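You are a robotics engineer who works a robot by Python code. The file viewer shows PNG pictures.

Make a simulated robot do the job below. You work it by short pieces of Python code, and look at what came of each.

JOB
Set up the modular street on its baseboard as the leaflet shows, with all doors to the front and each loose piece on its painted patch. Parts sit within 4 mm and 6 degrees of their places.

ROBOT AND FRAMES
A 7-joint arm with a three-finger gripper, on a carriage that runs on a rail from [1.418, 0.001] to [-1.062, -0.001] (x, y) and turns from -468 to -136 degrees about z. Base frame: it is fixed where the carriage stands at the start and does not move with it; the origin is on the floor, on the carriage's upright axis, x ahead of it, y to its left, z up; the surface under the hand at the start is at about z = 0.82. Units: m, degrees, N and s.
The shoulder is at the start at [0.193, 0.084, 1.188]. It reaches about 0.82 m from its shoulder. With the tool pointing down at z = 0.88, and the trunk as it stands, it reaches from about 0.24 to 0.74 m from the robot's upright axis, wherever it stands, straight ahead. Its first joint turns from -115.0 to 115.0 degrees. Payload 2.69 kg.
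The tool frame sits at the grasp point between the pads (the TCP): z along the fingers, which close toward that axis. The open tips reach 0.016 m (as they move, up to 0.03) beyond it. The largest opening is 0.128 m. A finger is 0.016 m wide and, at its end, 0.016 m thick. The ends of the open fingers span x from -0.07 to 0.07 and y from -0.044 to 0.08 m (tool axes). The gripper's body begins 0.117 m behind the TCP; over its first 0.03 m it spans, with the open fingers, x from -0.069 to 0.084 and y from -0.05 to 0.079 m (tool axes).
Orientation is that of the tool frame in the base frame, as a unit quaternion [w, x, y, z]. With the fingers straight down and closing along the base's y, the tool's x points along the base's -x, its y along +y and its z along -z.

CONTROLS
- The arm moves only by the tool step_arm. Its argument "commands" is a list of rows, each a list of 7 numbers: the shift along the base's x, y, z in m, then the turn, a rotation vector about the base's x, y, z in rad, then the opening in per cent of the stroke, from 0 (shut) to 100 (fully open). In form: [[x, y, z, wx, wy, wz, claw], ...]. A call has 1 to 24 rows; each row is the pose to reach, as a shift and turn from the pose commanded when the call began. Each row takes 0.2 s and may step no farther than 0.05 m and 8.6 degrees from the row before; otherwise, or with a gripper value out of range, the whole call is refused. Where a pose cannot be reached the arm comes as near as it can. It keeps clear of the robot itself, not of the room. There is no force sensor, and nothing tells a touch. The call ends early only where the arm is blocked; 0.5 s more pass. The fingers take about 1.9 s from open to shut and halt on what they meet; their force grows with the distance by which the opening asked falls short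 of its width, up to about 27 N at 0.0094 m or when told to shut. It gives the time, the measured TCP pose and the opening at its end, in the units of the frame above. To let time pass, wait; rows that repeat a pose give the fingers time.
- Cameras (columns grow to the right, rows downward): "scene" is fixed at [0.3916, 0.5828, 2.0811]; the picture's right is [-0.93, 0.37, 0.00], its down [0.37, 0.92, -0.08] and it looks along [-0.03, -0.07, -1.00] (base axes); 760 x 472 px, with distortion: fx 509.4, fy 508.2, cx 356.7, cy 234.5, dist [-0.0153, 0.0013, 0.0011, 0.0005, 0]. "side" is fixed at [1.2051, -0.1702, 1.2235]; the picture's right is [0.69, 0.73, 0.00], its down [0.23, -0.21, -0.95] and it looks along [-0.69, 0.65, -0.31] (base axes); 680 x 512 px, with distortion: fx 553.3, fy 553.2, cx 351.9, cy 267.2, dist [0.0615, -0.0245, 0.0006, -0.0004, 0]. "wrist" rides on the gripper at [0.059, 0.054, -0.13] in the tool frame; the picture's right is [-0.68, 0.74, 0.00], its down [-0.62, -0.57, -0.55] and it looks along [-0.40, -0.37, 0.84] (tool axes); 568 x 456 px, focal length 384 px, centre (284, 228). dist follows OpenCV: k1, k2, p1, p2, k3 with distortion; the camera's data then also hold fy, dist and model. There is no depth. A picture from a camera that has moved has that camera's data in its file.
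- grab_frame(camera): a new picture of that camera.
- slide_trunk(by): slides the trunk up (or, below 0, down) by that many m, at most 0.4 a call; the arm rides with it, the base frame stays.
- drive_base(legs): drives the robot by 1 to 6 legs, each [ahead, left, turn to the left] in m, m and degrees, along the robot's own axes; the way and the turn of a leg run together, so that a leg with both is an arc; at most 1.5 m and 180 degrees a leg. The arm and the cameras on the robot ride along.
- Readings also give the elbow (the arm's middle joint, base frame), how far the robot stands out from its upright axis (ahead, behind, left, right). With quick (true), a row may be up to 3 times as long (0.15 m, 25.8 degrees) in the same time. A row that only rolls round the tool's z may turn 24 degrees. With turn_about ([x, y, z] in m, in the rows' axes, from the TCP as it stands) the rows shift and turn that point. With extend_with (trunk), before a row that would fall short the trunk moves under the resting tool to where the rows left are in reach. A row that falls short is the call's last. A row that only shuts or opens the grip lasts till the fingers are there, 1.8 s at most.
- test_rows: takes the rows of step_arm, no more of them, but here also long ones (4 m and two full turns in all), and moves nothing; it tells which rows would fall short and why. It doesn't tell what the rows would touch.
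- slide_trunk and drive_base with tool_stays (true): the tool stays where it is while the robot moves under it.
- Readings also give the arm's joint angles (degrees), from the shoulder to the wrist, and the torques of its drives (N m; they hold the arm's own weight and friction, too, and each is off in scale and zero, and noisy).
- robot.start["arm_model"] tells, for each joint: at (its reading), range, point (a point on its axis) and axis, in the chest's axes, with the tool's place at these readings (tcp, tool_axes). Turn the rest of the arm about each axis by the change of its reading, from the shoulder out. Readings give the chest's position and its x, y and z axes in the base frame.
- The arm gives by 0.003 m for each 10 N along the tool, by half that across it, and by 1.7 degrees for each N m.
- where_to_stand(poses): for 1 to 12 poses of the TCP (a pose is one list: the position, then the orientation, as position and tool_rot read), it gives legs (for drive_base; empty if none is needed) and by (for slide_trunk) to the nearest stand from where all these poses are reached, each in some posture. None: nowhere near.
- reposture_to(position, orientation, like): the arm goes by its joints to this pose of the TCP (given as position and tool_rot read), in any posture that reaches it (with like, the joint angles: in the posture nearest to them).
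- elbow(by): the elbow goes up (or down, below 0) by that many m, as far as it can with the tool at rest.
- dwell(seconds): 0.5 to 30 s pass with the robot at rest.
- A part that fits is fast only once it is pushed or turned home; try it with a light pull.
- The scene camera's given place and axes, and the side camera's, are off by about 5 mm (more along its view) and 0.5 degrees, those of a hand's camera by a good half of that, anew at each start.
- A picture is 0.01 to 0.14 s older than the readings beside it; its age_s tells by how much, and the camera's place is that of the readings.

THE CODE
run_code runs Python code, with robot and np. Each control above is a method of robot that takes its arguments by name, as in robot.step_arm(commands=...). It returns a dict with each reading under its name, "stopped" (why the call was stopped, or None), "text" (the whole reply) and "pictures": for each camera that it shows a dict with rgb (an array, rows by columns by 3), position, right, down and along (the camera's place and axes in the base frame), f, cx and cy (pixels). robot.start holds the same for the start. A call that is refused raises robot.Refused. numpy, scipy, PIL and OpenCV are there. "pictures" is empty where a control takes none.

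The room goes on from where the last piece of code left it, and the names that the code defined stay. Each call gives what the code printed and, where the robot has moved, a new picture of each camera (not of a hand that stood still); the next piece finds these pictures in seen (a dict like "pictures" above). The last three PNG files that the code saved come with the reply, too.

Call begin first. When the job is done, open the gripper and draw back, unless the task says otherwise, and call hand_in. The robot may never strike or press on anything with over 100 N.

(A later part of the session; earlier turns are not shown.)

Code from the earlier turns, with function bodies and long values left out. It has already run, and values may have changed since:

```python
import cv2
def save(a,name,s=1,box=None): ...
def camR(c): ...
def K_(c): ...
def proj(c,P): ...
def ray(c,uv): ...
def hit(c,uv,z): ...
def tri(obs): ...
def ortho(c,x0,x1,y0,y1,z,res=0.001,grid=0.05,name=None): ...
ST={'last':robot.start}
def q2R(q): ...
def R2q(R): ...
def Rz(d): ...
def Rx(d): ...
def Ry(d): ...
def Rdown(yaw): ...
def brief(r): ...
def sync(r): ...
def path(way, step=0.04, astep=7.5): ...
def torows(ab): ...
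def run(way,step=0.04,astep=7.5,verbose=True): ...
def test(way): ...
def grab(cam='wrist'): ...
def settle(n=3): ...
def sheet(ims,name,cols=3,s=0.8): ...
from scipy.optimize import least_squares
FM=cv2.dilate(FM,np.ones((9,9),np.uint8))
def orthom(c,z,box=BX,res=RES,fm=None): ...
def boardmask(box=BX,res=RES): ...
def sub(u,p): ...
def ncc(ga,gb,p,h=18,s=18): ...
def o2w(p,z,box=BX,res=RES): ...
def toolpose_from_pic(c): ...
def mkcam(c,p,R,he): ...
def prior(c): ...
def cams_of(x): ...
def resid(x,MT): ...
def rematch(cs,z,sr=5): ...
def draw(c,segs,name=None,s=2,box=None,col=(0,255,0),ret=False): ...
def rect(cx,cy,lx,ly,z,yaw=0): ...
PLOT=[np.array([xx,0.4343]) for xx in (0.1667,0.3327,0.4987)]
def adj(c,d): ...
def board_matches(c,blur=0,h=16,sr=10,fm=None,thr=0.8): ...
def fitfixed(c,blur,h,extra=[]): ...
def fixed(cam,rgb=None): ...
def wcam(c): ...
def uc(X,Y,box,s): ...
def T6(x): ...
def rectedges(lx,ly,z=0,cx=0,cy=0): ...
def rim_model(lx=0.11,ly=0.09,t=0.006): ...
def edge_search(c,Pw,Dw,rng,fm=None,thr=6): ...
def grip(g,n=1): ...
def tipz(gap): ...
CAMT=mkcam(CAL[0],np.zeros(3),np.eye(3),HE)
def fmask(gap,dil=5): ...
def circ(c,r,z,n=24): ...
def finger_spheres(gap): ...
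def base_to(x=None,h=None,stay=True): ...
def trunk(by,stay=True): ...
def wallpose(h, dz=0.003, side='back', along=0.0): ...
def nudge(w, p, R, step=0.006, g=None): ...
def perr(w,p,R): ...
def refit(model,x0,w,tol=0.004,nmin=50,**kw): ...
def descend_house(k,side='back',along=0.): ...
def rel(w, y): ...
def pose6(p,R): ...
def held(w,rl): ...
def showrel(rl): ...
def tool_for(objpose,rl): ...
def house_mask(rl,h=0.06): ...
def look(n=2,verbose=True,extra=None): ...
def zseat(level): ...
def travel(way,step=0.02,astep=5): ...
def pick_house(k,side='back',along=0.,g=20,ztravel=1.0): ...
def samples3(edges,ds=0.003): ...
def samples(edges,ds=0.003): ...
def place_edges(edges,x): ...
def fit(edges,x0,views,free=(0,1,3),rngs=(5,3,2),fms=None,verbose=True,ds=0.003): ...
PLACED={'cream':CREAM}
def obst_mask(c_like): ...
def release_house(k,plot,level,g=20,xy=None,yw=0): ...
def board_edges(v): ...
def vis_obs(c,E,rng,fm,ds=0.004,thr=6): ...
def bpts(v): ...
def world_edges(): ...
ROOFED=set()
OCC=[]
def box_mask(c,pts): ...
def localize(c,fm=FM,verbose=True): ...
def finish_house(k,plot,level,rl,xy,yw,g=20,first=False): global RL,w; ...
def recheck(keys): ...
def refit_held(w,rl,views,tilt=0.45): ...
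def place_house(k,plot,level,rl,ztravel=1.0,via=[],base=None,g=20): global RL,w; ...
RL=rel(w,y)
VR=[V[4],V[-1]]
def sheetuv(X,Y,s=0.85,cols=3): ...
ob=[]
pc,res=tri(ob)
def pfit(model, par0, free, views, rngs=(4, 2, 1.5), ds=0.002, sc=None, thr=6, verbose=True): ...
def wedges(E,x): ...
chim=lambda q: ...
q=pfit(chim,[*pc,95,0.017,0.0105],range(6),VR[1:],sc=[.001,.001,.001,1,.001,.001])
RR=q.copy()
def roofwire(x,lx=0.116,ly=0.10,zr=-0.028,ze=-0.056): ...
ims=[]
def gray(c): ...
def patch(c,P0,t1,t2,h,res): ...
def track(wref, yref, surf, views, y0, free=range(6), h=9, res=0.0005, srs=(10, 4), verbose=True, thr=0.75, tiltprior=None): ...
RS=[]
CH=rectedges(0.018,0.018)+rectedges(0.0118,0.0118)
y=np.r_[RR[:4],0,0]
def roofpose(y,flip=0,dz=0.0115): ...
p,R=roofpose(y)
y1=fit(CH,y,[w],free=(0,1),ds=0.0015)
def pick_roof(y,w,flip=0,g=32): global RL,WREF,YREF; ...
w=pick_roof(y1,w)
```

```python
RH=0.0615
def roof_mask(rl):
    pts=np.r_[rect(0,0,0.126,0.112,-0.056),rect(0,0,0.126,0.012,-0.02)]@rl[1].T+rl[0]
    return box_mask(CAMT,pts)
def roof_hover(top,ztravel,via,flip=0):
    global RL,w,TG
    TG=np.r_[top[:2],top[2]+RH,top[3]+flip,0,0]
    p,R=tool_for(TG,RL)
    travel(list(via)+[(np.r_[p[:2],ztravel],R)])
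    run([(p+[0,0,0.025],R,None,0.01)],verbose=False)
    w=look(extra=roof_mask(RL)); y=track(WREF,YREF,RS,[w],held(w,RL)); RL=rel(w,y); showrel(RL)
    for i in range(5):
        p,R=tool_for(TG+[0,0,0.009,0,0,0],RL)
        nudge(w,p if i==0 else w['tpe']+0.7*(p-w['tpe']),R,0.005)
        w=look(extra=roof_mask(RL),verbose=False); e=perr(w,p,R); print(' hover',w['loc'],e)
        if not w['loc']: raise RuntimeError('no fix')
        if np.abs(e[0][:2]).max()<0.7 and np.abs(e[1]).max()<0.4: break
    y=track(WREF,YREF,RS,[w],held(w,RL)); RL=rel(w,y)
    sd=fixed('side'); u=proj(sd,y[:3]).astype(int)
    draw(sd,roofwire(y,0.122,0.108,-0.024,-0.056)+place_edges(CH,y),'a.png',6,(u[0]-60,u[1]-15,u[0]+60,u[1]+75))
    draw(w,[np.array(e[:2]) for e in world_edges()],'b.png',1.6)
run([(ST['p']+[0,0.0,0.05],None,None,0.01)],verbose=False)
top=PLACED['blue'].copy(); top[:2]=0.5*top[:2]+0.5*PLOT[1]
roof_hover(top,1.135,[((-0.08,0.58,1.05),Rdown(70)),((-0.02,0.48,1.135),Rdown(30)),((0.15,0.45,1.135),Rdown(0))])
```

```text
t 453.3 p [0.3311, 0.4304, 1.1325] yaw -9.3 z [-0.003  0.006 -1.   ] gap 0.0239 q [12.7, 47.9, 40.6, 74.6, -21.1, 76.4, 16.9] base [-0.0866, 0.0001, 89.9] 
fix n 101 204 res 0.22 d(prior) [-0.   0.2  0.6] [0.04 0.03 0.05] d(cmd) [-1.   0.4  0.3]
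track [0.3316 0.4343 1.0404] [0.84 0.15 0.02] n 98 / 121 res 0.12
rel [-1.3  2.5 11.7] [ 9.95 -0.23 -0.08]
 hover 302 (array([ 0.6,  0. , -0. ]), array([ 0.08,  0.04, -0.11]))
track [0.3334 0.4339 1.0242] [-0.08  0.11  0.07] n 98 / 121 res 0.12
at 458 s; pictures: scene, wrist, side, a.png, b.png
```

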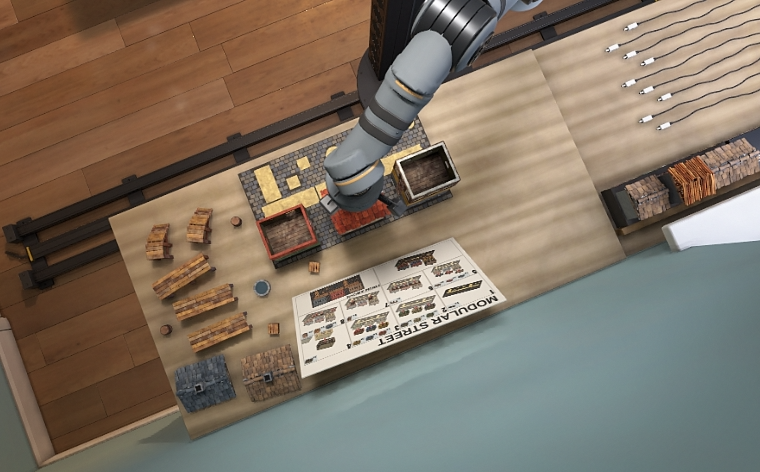

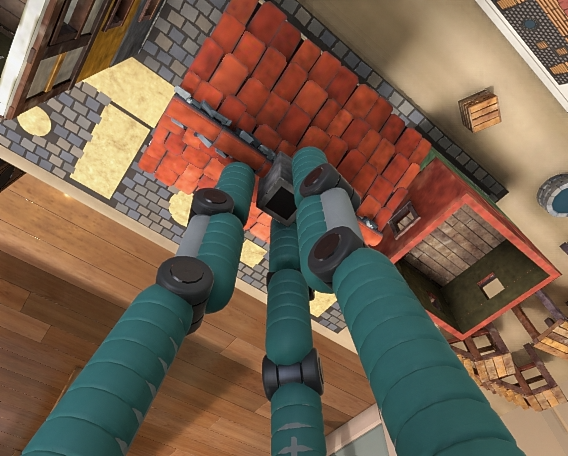

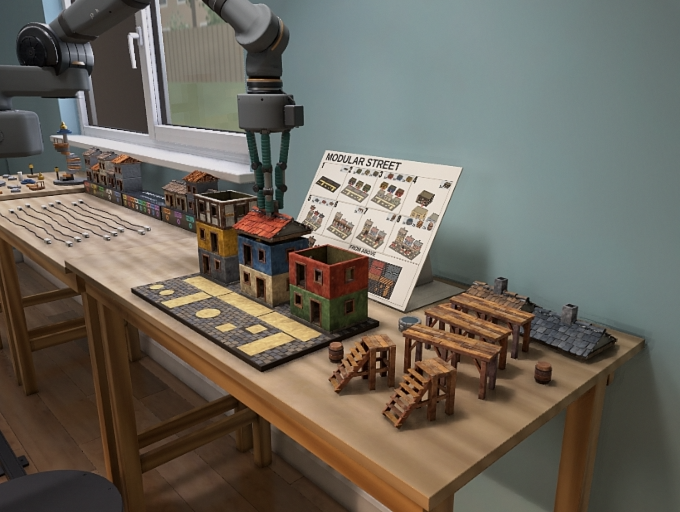

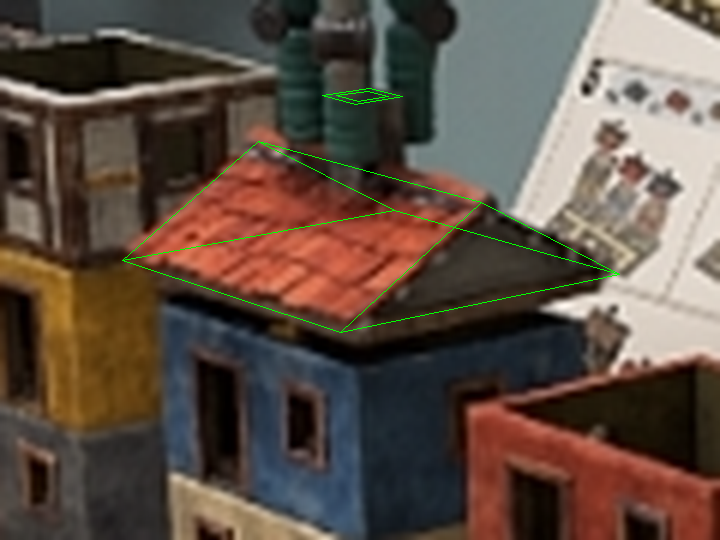

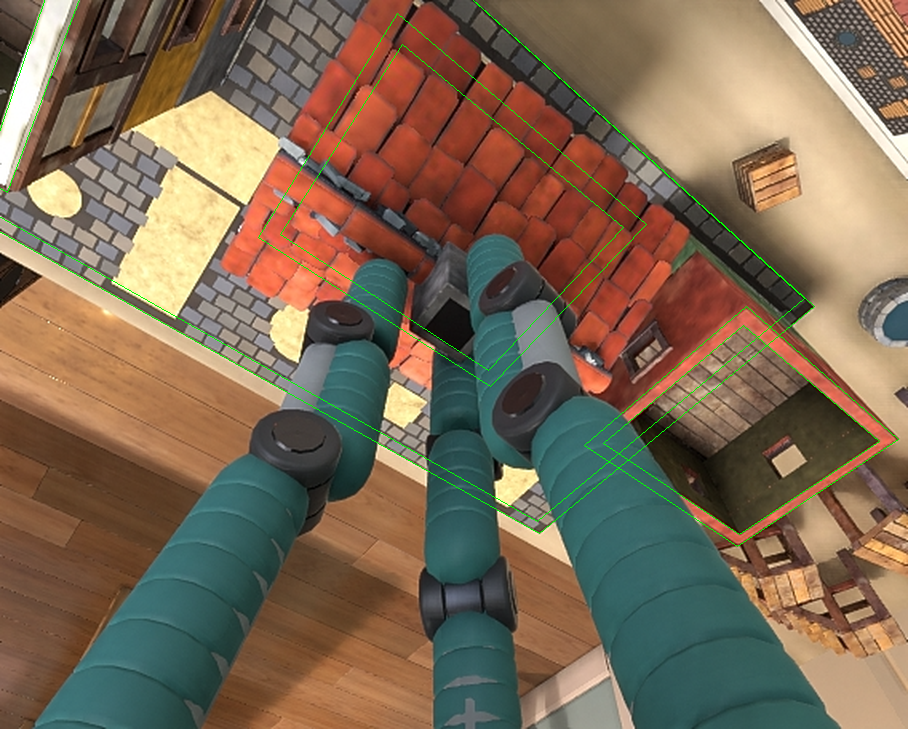

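```python
def roof_down(k,plot):
    global RL,w
    p,R=tool_for(TG,RL); d=p-w['tpe']
    run([(ST['p']+[0.5*d[0],0.5*d[1],d[2]-0.0003],None,None,0.002)],verbose=False)
    w=look(extra=roof_mask(RL),verbose=False); y=track(WREF,YREF,RS,[w],held(w,RL)); print('seat',TG[2])
    run([(ST['p']+[0,0,-0.0015],None,None,0.002)],verbose=False)
    w=look(extra=roof_mask(RL),verbose=False); y=track(WREF,YREF,RS,[w],held(w,RL))
    if y[2]-TG[2]>0.0025: raise RuntimeError('not seated')
    grip(17,1); grip(32,2)
    w=look(extra=roof_mask(RL),verbose=False); y=track(WREF,YREF,RS,[w],y)
    run([(ST['p']+[0,0,0.03],None,None,0.006),(ST['p']+[0,0,0.07],None,None,0.012)],verbose=False)
    ROOFED.add(plot); OCC.append(np.r_[rect(y[0],y[1],0.126,0.112,y[2]-0.058),rect(y[0],y[1],0.126,0.012,y[2]-0.02),rect(y[0],y[1],0.02,0.02,y[2])])
    w=look(verbose=False); y=fit(CH,y,[w],free=(0,1),ds=0.0015); PLACED[k]=y
    print('placed',k,np.round((y[:2]-PLOT[plot])*1e3,1),np.round((y[2]-TG[2])*1e3,1),np.round(y[3:],2))
    sd=fixed('side'); u=proj(sd,y[:3]).astype(int)
    draw(sd,[],'a.png',6,(u[0]-60,u[1]-15,u[0]+60,u[1]+75))
roof_down('roof_red',1)
```

```text
track [0.3329 0.4332 1.0153] [-0.01  0.01 -0.02] n 98 / 121 res 0.13
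seat 1.0152118577183868
track [0.3328 0.4333 1.0151] [ 0.02 -0.1  -0.01] n 98 / 121 res 0.12
track [0.3325 0.4335 1.0152] [-0.41 -0.28 -0.1 ] n 93 / 121 res 0.14
fit [0.3329 0.4331 1.0152] [-0.41 -0.28 -0.1 ] n [72] res 0.20
placed roof_red [ 0.2 -1.2] 0.0 [-0.41 -0.28 -0.1 ]
at 466 s; pictures: scene, wrist, side, a.png
```

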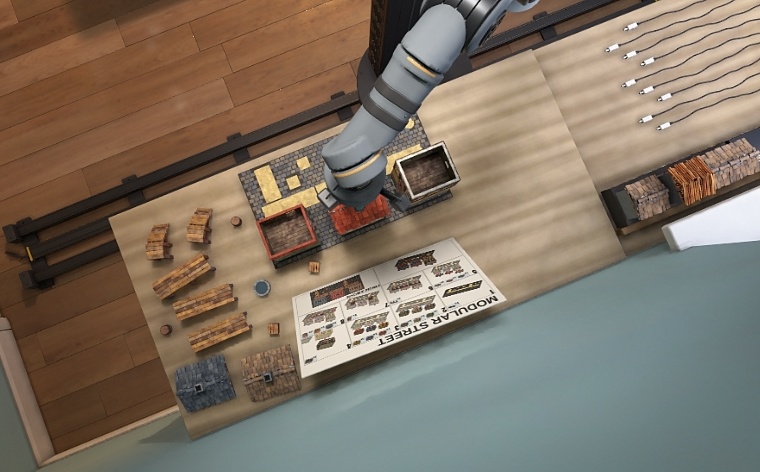

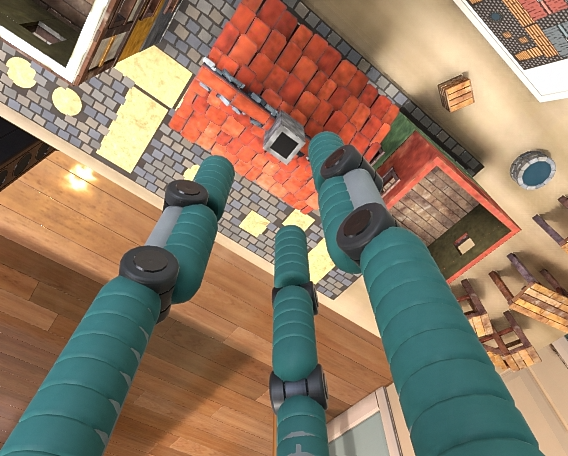

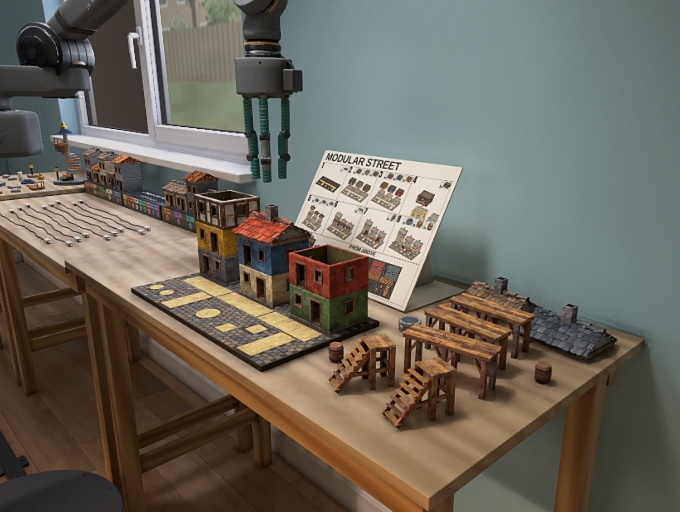

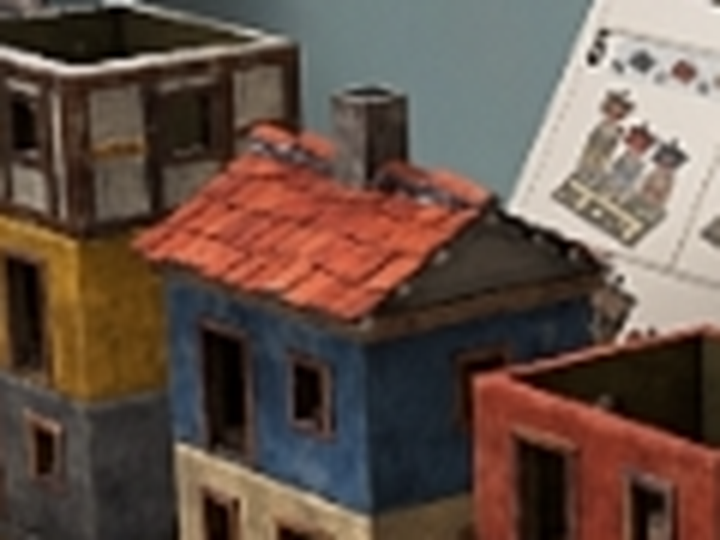

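```python
travel([((0.333,0.45,1.15),Rdown(0),100)])
base_to(0.30)
travel([((0.55,0.46,1.12),Rdown(60)),((0.70,0.48,1.05),Rdown(110))])
base_to(0.68)
trunk(-0.05)
VS=[]
for p,yaw in [((0.72,0.45,1.02),132.7),((0.74,0.56,1.0),132.7),((0.69,0.66,0.97),132.7),((0.82,0.65,0.97),132.7),((0.78,0.67,0.98),175),((0.74,0.66,0.98),90)]:
    travel([(p,Rdown(yaw),100)]); VS.append(look(verbose=False))
sheet([np.rot90(v['rgb'],2) for v in VS],'a.png',3,0.85)
```

```text
t 467.3 p [0.3328, 0.4495, 1.1477] yaw -0.0 z [ 0.004  0.    -1.   ] gap 0.1147 q [14.7, 43.1, 40.8, 69.8, -23.6, 82.0, 8.8] base [-0.0866, 0.0001, 89.9] 
t 475.3 p [0.3237, 0.4507, 1.1494] yaw 0.2 z [ 0.004  0.002 -1.   ] gap 0.1282 q [-35.2, 60.0, 11.1, 120.8, -15.1, 55.9, 50.6] base [0.2958, 0.0019, 90.5] 
t 480.7 p [0.6978, 0.4789, 1.0492] yaw 109.9 z [-0.003 -0.005 -1.   ] gap 0.1282 q [22.2, 29.7, 48.6, 80.1, -16.3, 60.3, -87.7] base [0.2957, 0.002, 90.5] 
t 488.8 p [0.6859, 0.4815, 1.0491] yaw 109.8 z [-0.002 -0.003 -1.   ] gap 0.1282 q [-25.1, 42.8, 26.8, 127.9, -7.4, 29.5, -44.8] base [0.6725, 0.0002, 90.3] 
t 490.1 p [0.686, 0.4813, 1.0495] yaw 110.0 z [-0.002 -0.003 -1.   ] gap 0.1282 q [-23.6, 40.8, 18.5, 125.7, -10.7, 41.6, -47.5] base [0.6726, 0.0002, 90.3] 
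[-0.851, 0.139]
t 491.7 p [0.7221, 0.4499, 1.0186] yaw 132.6 z [ 0.001  0.002 -1.   ] gap 0.1282 q [-17.1, 40.7, 19.6, 135.4, -7.1, 28.9, -73.5] base [0.6725, 0.0002, 90.3] 
t 494.0 p [0.742, 0.5586, 0.998] yaw 132.5 z [-0.001 -0.002 -1.   ] gap 0.1282 q [-12.1, 30.0, 36.2, 108.0, -10.7, 41.6, -70.9] base [0.6726, 0.0002, 90.3] 
t 496.1 p [0.6907, 0.658, 0.9709] yaw 132.5 z [-0.001 -0.002 -1.   ] gap 0.1282 q [-10.7, 18.0, 53.4, 78.6, -15.0, 56.3, -64.4] base [0.6726, 0.0002, 90.3] 
t 498.5 p [0.8191, 0.6485, 0.9696] yaw 132.6 z [-0.003 -0.003 -1.   ] gap 0.1282 q [0.8, 19.1, 55.1, 74.7, -15.5, 58.6, -77.9] base [0.6726, 0.0002, 90.3] 
t 501.4 p [0.7809, 0.6688, 0.9813] yaw 175.2 z [ 0.004  0.002 -1.   ] gap 0.1282 q [4.4, 8.5, 55.0, 72.1, -16.9, 61.9, -114.3] base [0.6726, 0.0002, 90.3] 
t 505.8 p [0.7405, 0.6591, 0.9789] yaw 89.7 z [ 0.001  0.001 -1.   ] gap 0.1282 q [-11.5, 25.2, 53.5, 74.8, -16.4, 60.4, -29.2] base [0.6726, 0.0002, 90.3]
at 506 s; pictures: scene, wrist, side, a.png
```

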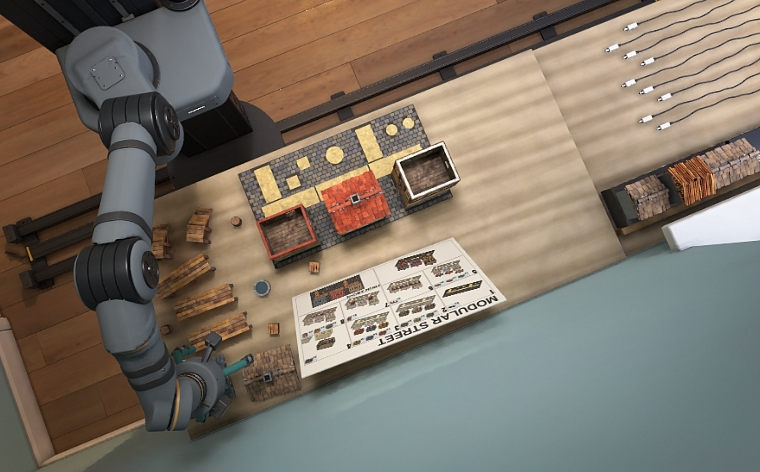

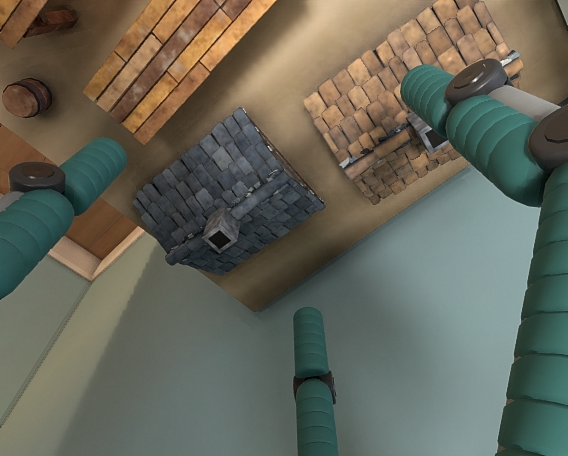

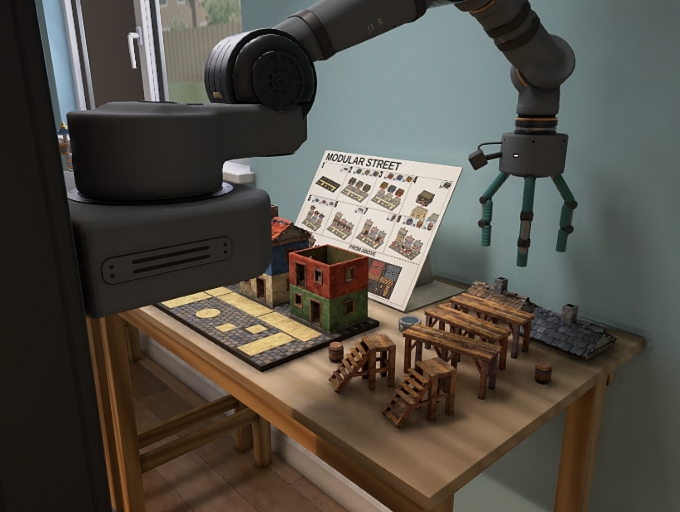

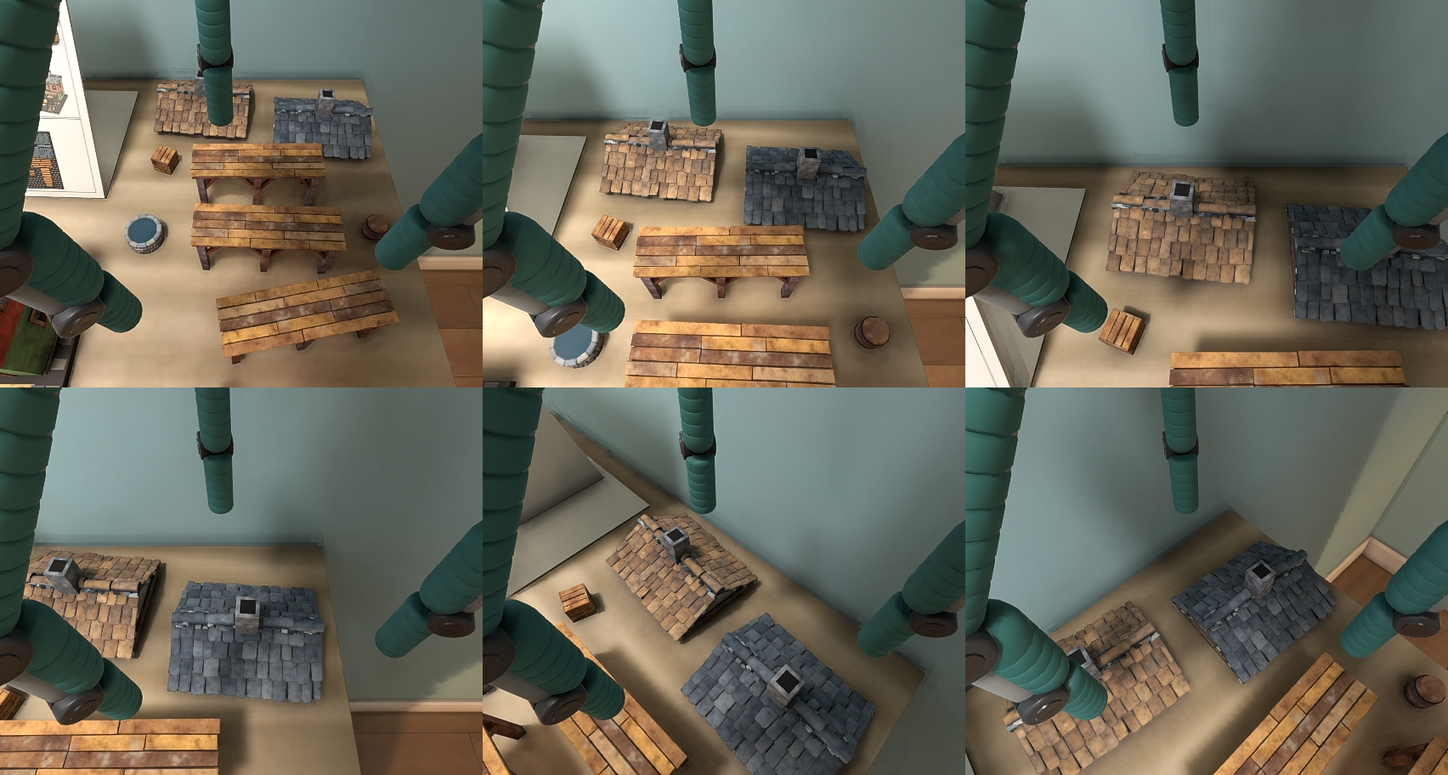

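```python
def rotuv(X,Y):
    i,uv=sheetuv(X,Y); return VS[i],(567-uv[0],455-uv[1])
pb,res=tri([rotuv(*a) for a in [(658,127),(1182,189),(60,566),(675,536)]]); print(pb,res)
ps,res=tri([rotuv(*a) for a in [(326,94),(809,155),(247,605),(786,681),(1263,570)]]); print(ps,res)
def fit_roof(pc,yaw,views):
    # each view keeps its own small shift (pose noise), the yaw and size are shared
    y=fit(CH,[*pc,yaw],views,free=(0,1,2,3),ds=0.0015,rngs=(4,2,1.5))
    yy=[]
    for v in views:
        try: yy.append(fit(CH,y,[v],free=(0,1,3),ds=0.001,rngs=(3,1.5,1.5))[3])
        except Exception as e: pass
    print(np.round(yy,2)); return y
YB=fit_roof(pb,-5,[VS[i] for i in (1,2,3,4)]); YS=fit_roof(ps,-2,[VS[i] for i in (0,1,3,4,5)])
ims=[]
for v,y in [(VS[2],YB),(VS[4],YB),(VS[3],YS),(VS[5],YS)]:
    uu=proj(v,y[:3]-[0,0,0.035]).astype(int)
    ims.append(np.rot90(draw(v,place_edges(CH,y)+roofwire(y,0.122,0.108,-0.024,-0.056),None,3,(uu[0]-115,uu[1]-95,uu[0]+115,uu[1]+95)),2))
sheet(ims,'a.png',2,1)
p,R=roofpose(YB,180); test([(p+[0,-0.03,0.08],R),(p+[0,0,0.06],R),(p,R)])
```

```text
[0.66835403 0.72255254 0.88370795] [array([1.2, 0.7]), array([-0.9, -0.8]), array([0.4, 0. ]), array([-0.7, -0.6])]
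[0.82213421 0.6828812  0.88743746] [array([-0.8,  0.3]), array([-1.2,  2.1]), array([-0.3, -1.5]), array([ 0.5, -0.1]), array([ 1.6, -2.4])]
fit [0.6681 0.722  0.8856] [-6.6  0.   0. ] n [65, 66, 0, 72] res 0.26
fit [0.6684 0.7222 0.8856] [-6.32  0.    0.  ] n [103] res 0.03
fit [0.668  0.7213 0.8856] [-6.86  0.    0.  ] n [116] res 0.22
fit [0.6681 0.722  0.8856] [-6.6  0.   0. ] n [0] res 0.00
fit [0.668  0.7224 0.8856] [-6.86  0.    0.  ] n [111] res 0.24
[-6.32 -6.86 -6.6  -6.86]
fit [0.823  0.6839 0.8865] [-3.92  0.    0.  ] n [64, 65, 40, 72, 72] res 0.24
fit [0.8231 0.6843 0.8865] [-4.02  0.    0.  ] n [101] res 0.22
fit [0.8229 0.6836 0.8865] [-4.33  0.    0.  ] n [102] res 0.24
fit [0.8223 0.6831 0.8865] [-4.05  0.    0.  ] n [112] res 0.24
fit [0.8231 0.6839 0.8865] [-3.65  0.    0.  ] n [116] res 0.24
fit [0.8231 0.6841 0.8865] [-3.97  0.    0.  ] n [116] res 0.25
[-4.02 -4.33 -4.05 -3.65 -3.97]
every row is in reach
at 506 s; pictures: scene, wrist, side, a.png
```

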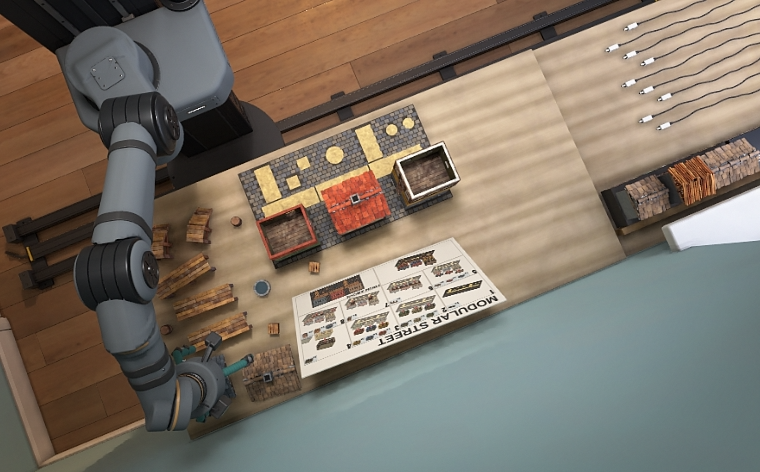

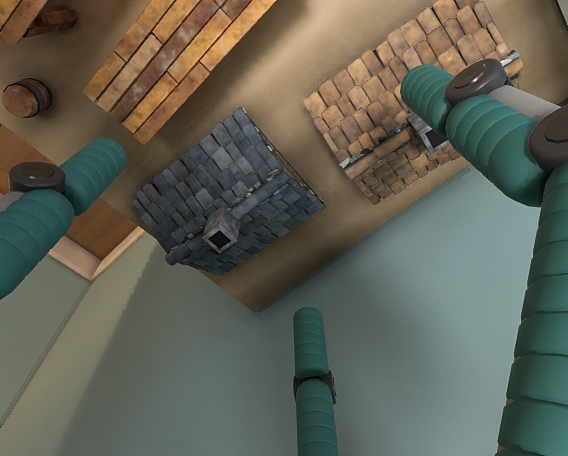

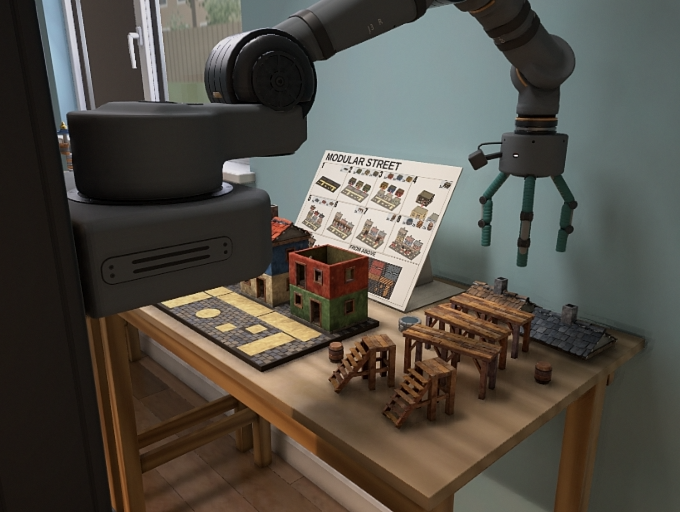

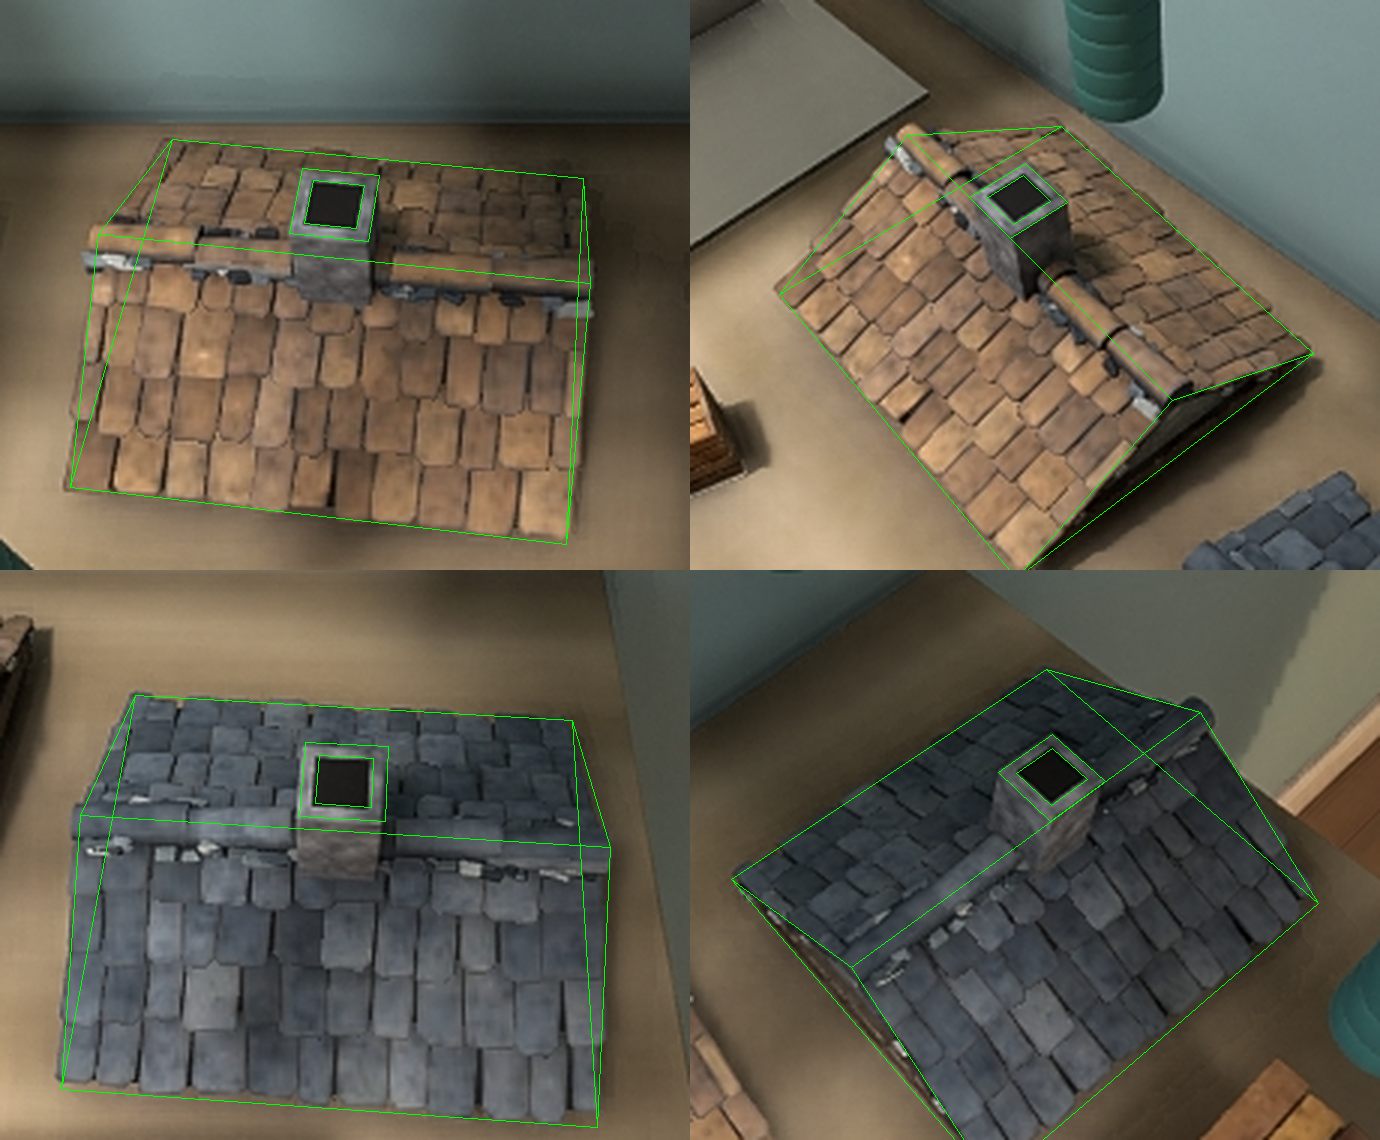

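```python
def roofpose(y,flip=0,dz=0.0115):
    yt=y[3]+flip-10
    return np.array(y[:3])+Rz(yt)@[-0.0013,-0.0025,dz],Rdown(yt)
YB[2]=0.8856; YS[2]=0.8858
p,R=roofpose(YB,180)
travel([((0.71,0.66,0.98),Rdown(130),32),(p+[0,-0.03,0.07],R,32)]); run([(p+[0,0,0.06],R,32,0.008)])
w=look(verbose=False); y1=refit(CH,YB,w,nmin=12,free=(0,1))
w=pick_roof(y1,w,180)
```

```text
t 509.8 p [0.6701, 0.693, 0.9658] yaw 163.4 z [ 0.002 -0.    -1.   ] gap 0.0408 q [-4.5, 6.7, 59.1, 65.8, -17.7, 64.6, -92.9] base [0.6726, 0.0002, 90.3] 
t 511.1 p [0.6716, 0.7236, 0.9573] yaw 163.3 z [ 0.002 -0.    -1.   ] gap 0.0408 q [-2.1, 3.7, 68.7, 46.8, -21.5, 76.1, -95.9] base [0.6726, 0.0002, 90.3] 
fit [0.6678 0.7227 0.8856] [-6.6  0.   0. ] n [30] res 0.23
fit [0.6678 0.7213 0.8856] [-6.6  0.   0. ] n [28] res 0.23
err (array([-0.4,  0.2, -0.7]), array([ 0.  , -0.03, -0.01]))
fit [0.6685 0.7225 0.8856] [-6.6  0.   0. ] n [30] res 0.26
err (array([ 0.2,  0.2, -0.1]), array([ 0.02, -0.05, -0.03]))
fit [0.6674 0.722  0.8856] [-6.6  0.   0. ] n [25] res 0.29
err (array([ 0.6, -0.2,  1.7]), array([ 0.03, -0.01,  0.01]))
gap 0.0236
track [0.6683 0.7224 0.8853] [-8.26 -0.14  0.02] n 97 / 119 res 0.05
rel [-1.5  2.1 12.1] [-171.72   -0.18    0.04]
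track [0.6678 0.7226 0.8996] [-8.27 -0.16  0.  ] n 96 / 119 res 0.05
rel [-1.5  2.1 12.1] [-171.68   -0.18    0.01]
gap 0.0236
at 520 s; pictures: scene, wrist, side, a.png
```

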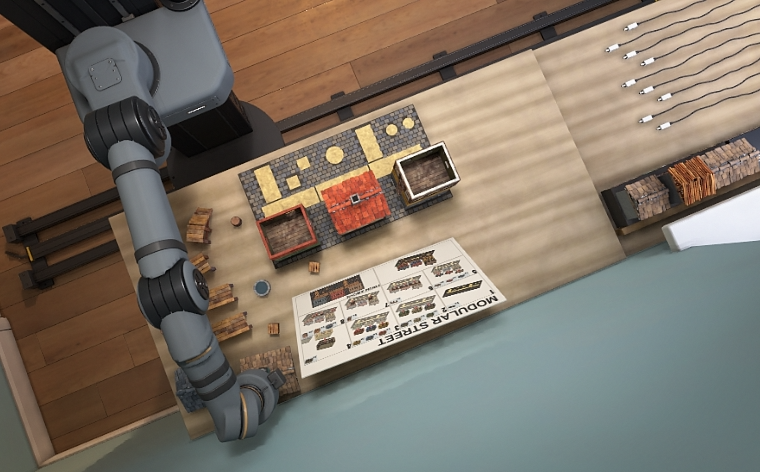

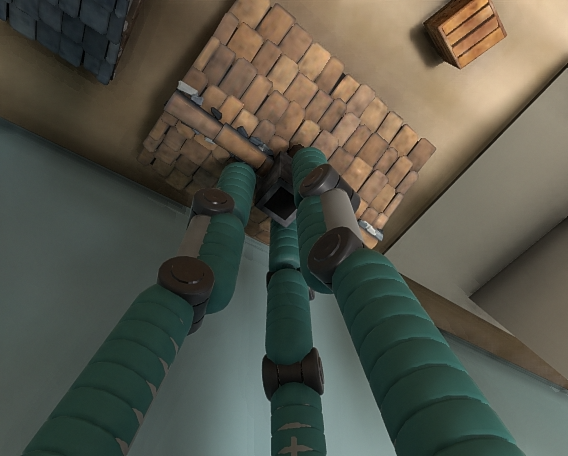

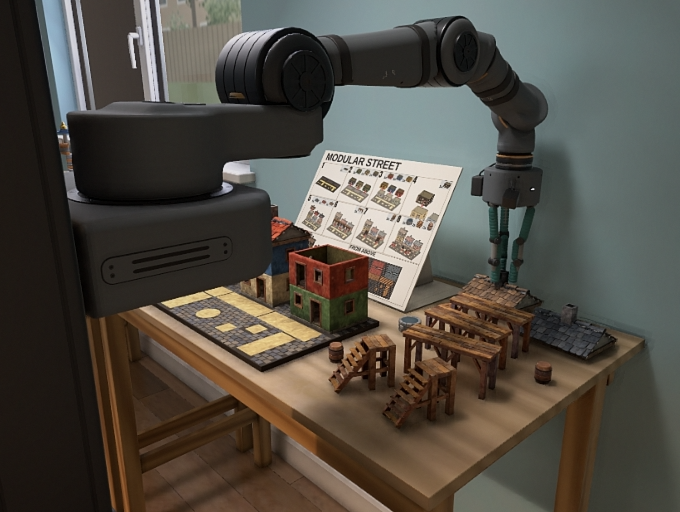

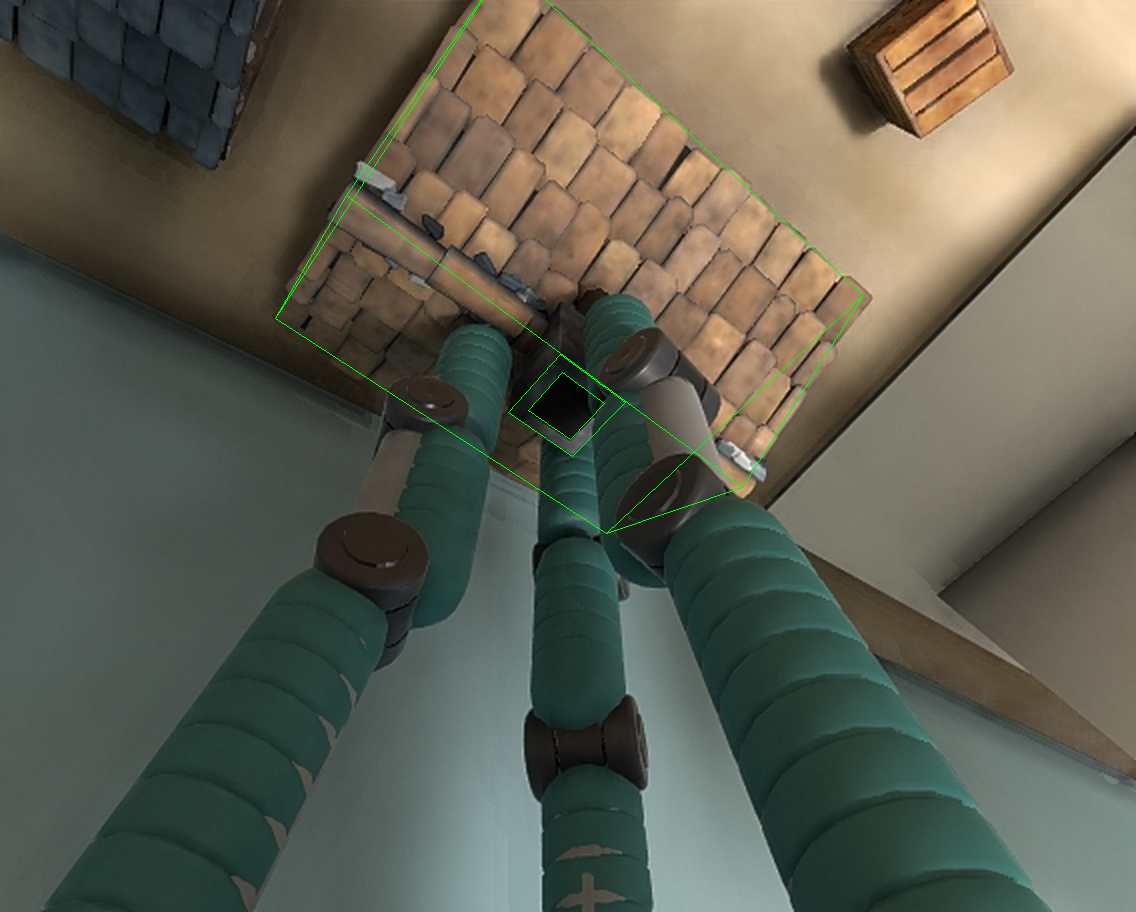

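```python
run([((0.672,0.715,0.97),None,None,0.008),((0.675,0.66,1.03),None,None,0.012)],verbose=False)
travel([((0.66,0.52,1.10),Rdown(170))])
trunk(0.09)
travel([((0.55,0.48,1.16),Rdown(171))])
base_to(0.45)
top=PLACED['timber'].copy(); top[:2]=0.5*top[:2]+0.5*PLOT[0]
roof_hover(top,1.16,[])
```

```text
t 525.8 p [0.6613, 0.5185, 1.0981] yaw 170.0 z [-0.004  0.    -1.   ] gap 0.0236 q [-10.6, 15.3, 14.5, 116.4, -15.3, 57.5, -99.7] base [0.6726, 0.0002, 90.3] 
t 527.8 p [0.6615, 0.519, 1.0979] yaw 170.0 z [-0.002 -0.002 -1.   ] gap 0.0232 q [-13.4, 19.6, 26.7, 123.1, -8.9, 35.2, -94.8] base [0.6726, 0.0002, 90.3] 
[-0.941, 0.049]
t 529.6 p [0.5487, 0.4799, 1.1608] yaw 170.9 z [ 0.002  0.002 -1.   ] gap 0.0232 q [-25.1, 14.8, 13.5, 125.1, -12.8, 48.0, -82.7] base [0.6725, 0.0002, 90.3] 
t 534.5 p [0.5479, 0.4803, 1.1618] yaw 171.1 z [ 0. -0. -1.] gap 0.0232 q [0.5, 21.3, 13.9, 125.3, -12.3, 47.3, -114.7] base [0.4474, 0.001, 90.6] 
t 539.1 p [0.1695, 0.4357, 1.1597] yaw 171.4 z [-0.006  0.006 -1.   ] gap 0.0232 q [-41.5, 8.6, 18.3, 118.6, -13.0, 49.7, -61.1] base [0.4474, 0.001, 90.6] 
fix n 31 30 res 0.17 d(prior) [-0.6  1.3 -0.8] [ 0.02  0.02 -0.08] d(cmd) [-0.4  0.4 -1.4]
track [0.1668 0.4351 1.0968] [0.29 0.27 0.3 ] n 92 / 119 res 0.08
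rel [-1.4  2.  12.1] [-171.14   -0.03    0.1 ]
 hover 64 (array([-0.5,  0. ,  0.3]), array([ 0.08, -0.13,  0.25]))
track [0.1667 0.4345 1.0825] [ 0.36  0.16 -0.09] n 90 / 119 res 0.08
at 542 s; pictures: scene, wrist, side, a.png, b.png
```

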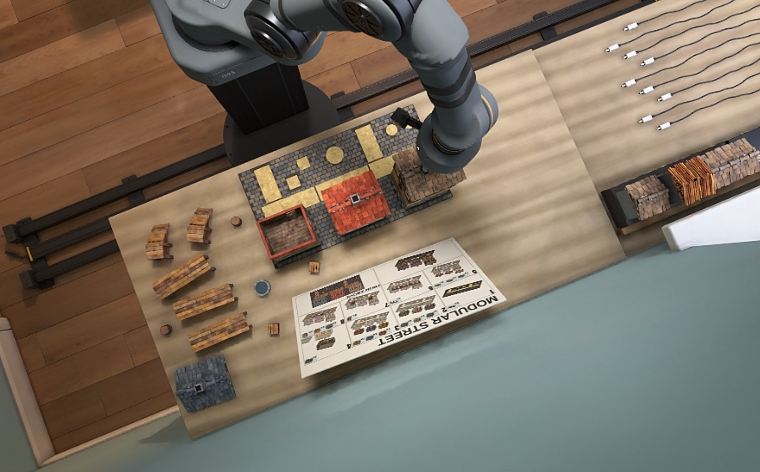

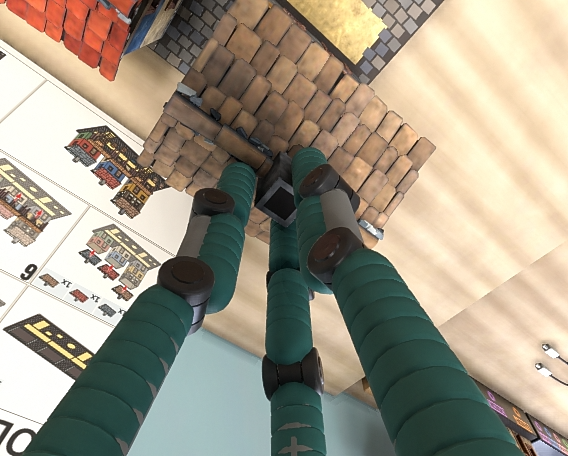

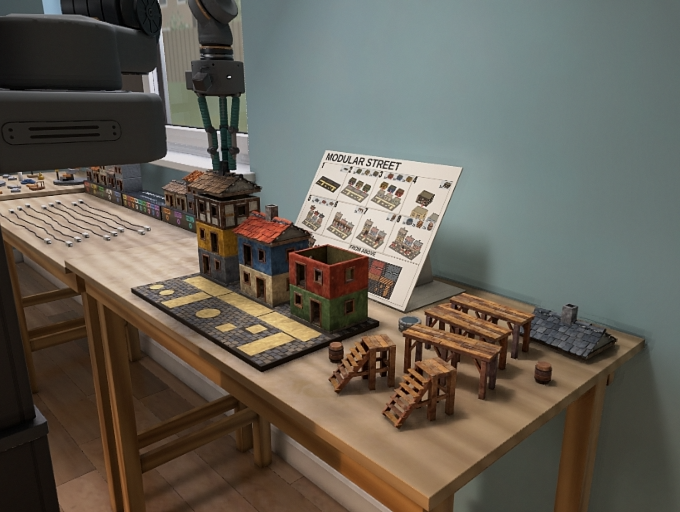

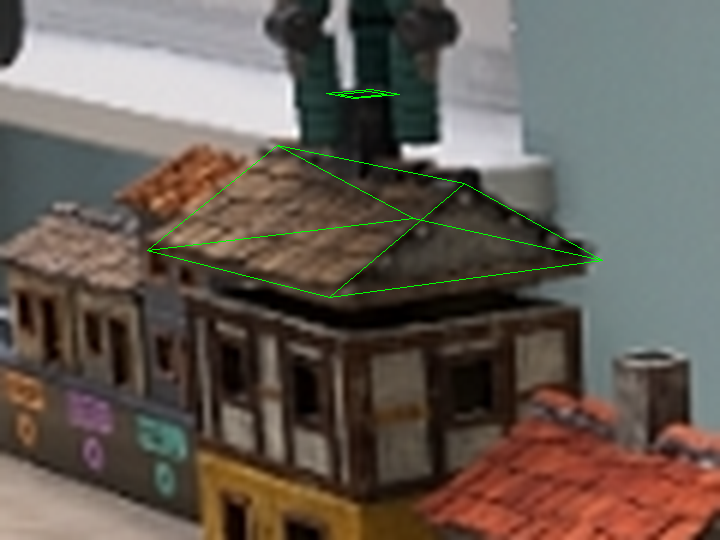

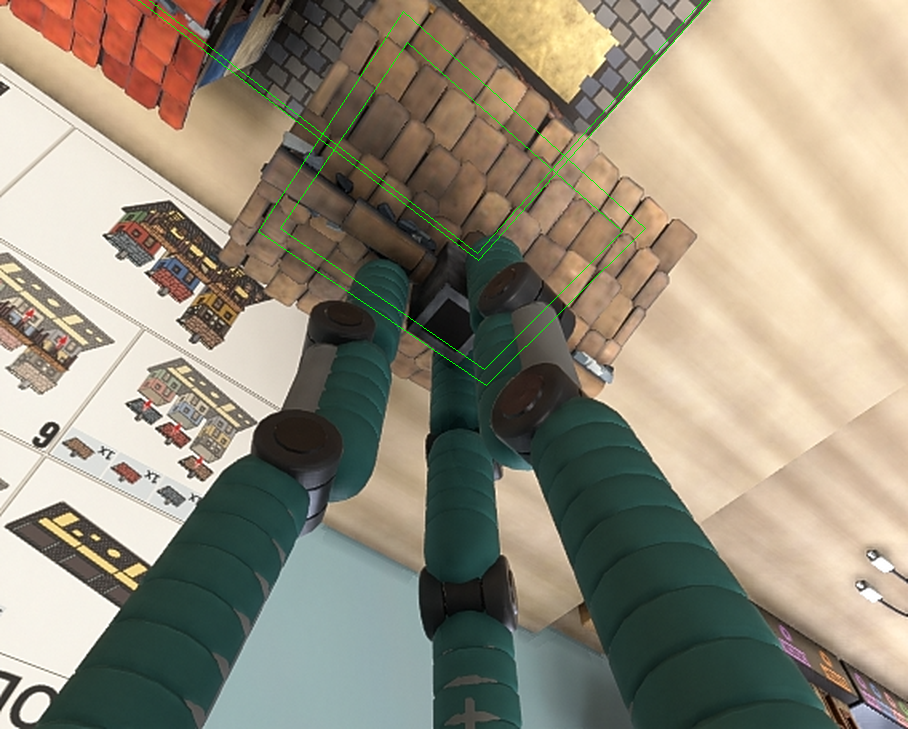

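```python
roof_down('roof_brown',0)
```

```text
track [0.1672 0.434  1.072 ] [ 0.41  0.12 -0.14] n 91 / 119 res 0.08
seat 1.0732118577183867
track [0.1671 0.4339 1.0719] [ 0.44  0.04 -0.15] n 91 / 119 res 0.08
track [0.1674 0.4338 1.072 ] [ 0.32 -0.04 -0.14] n 98 / 119 res 0.09
fit [0.1676 0.4335 1.072 ] [ 0.32 -0.04 -0.14] n [71] res 0.24
placed roof_brown [ 0.9 -0.8] -1.2 [ 0.32 -0.04 -0.14]
at 551 s; pictures: scene, wrist, side, a.png
```

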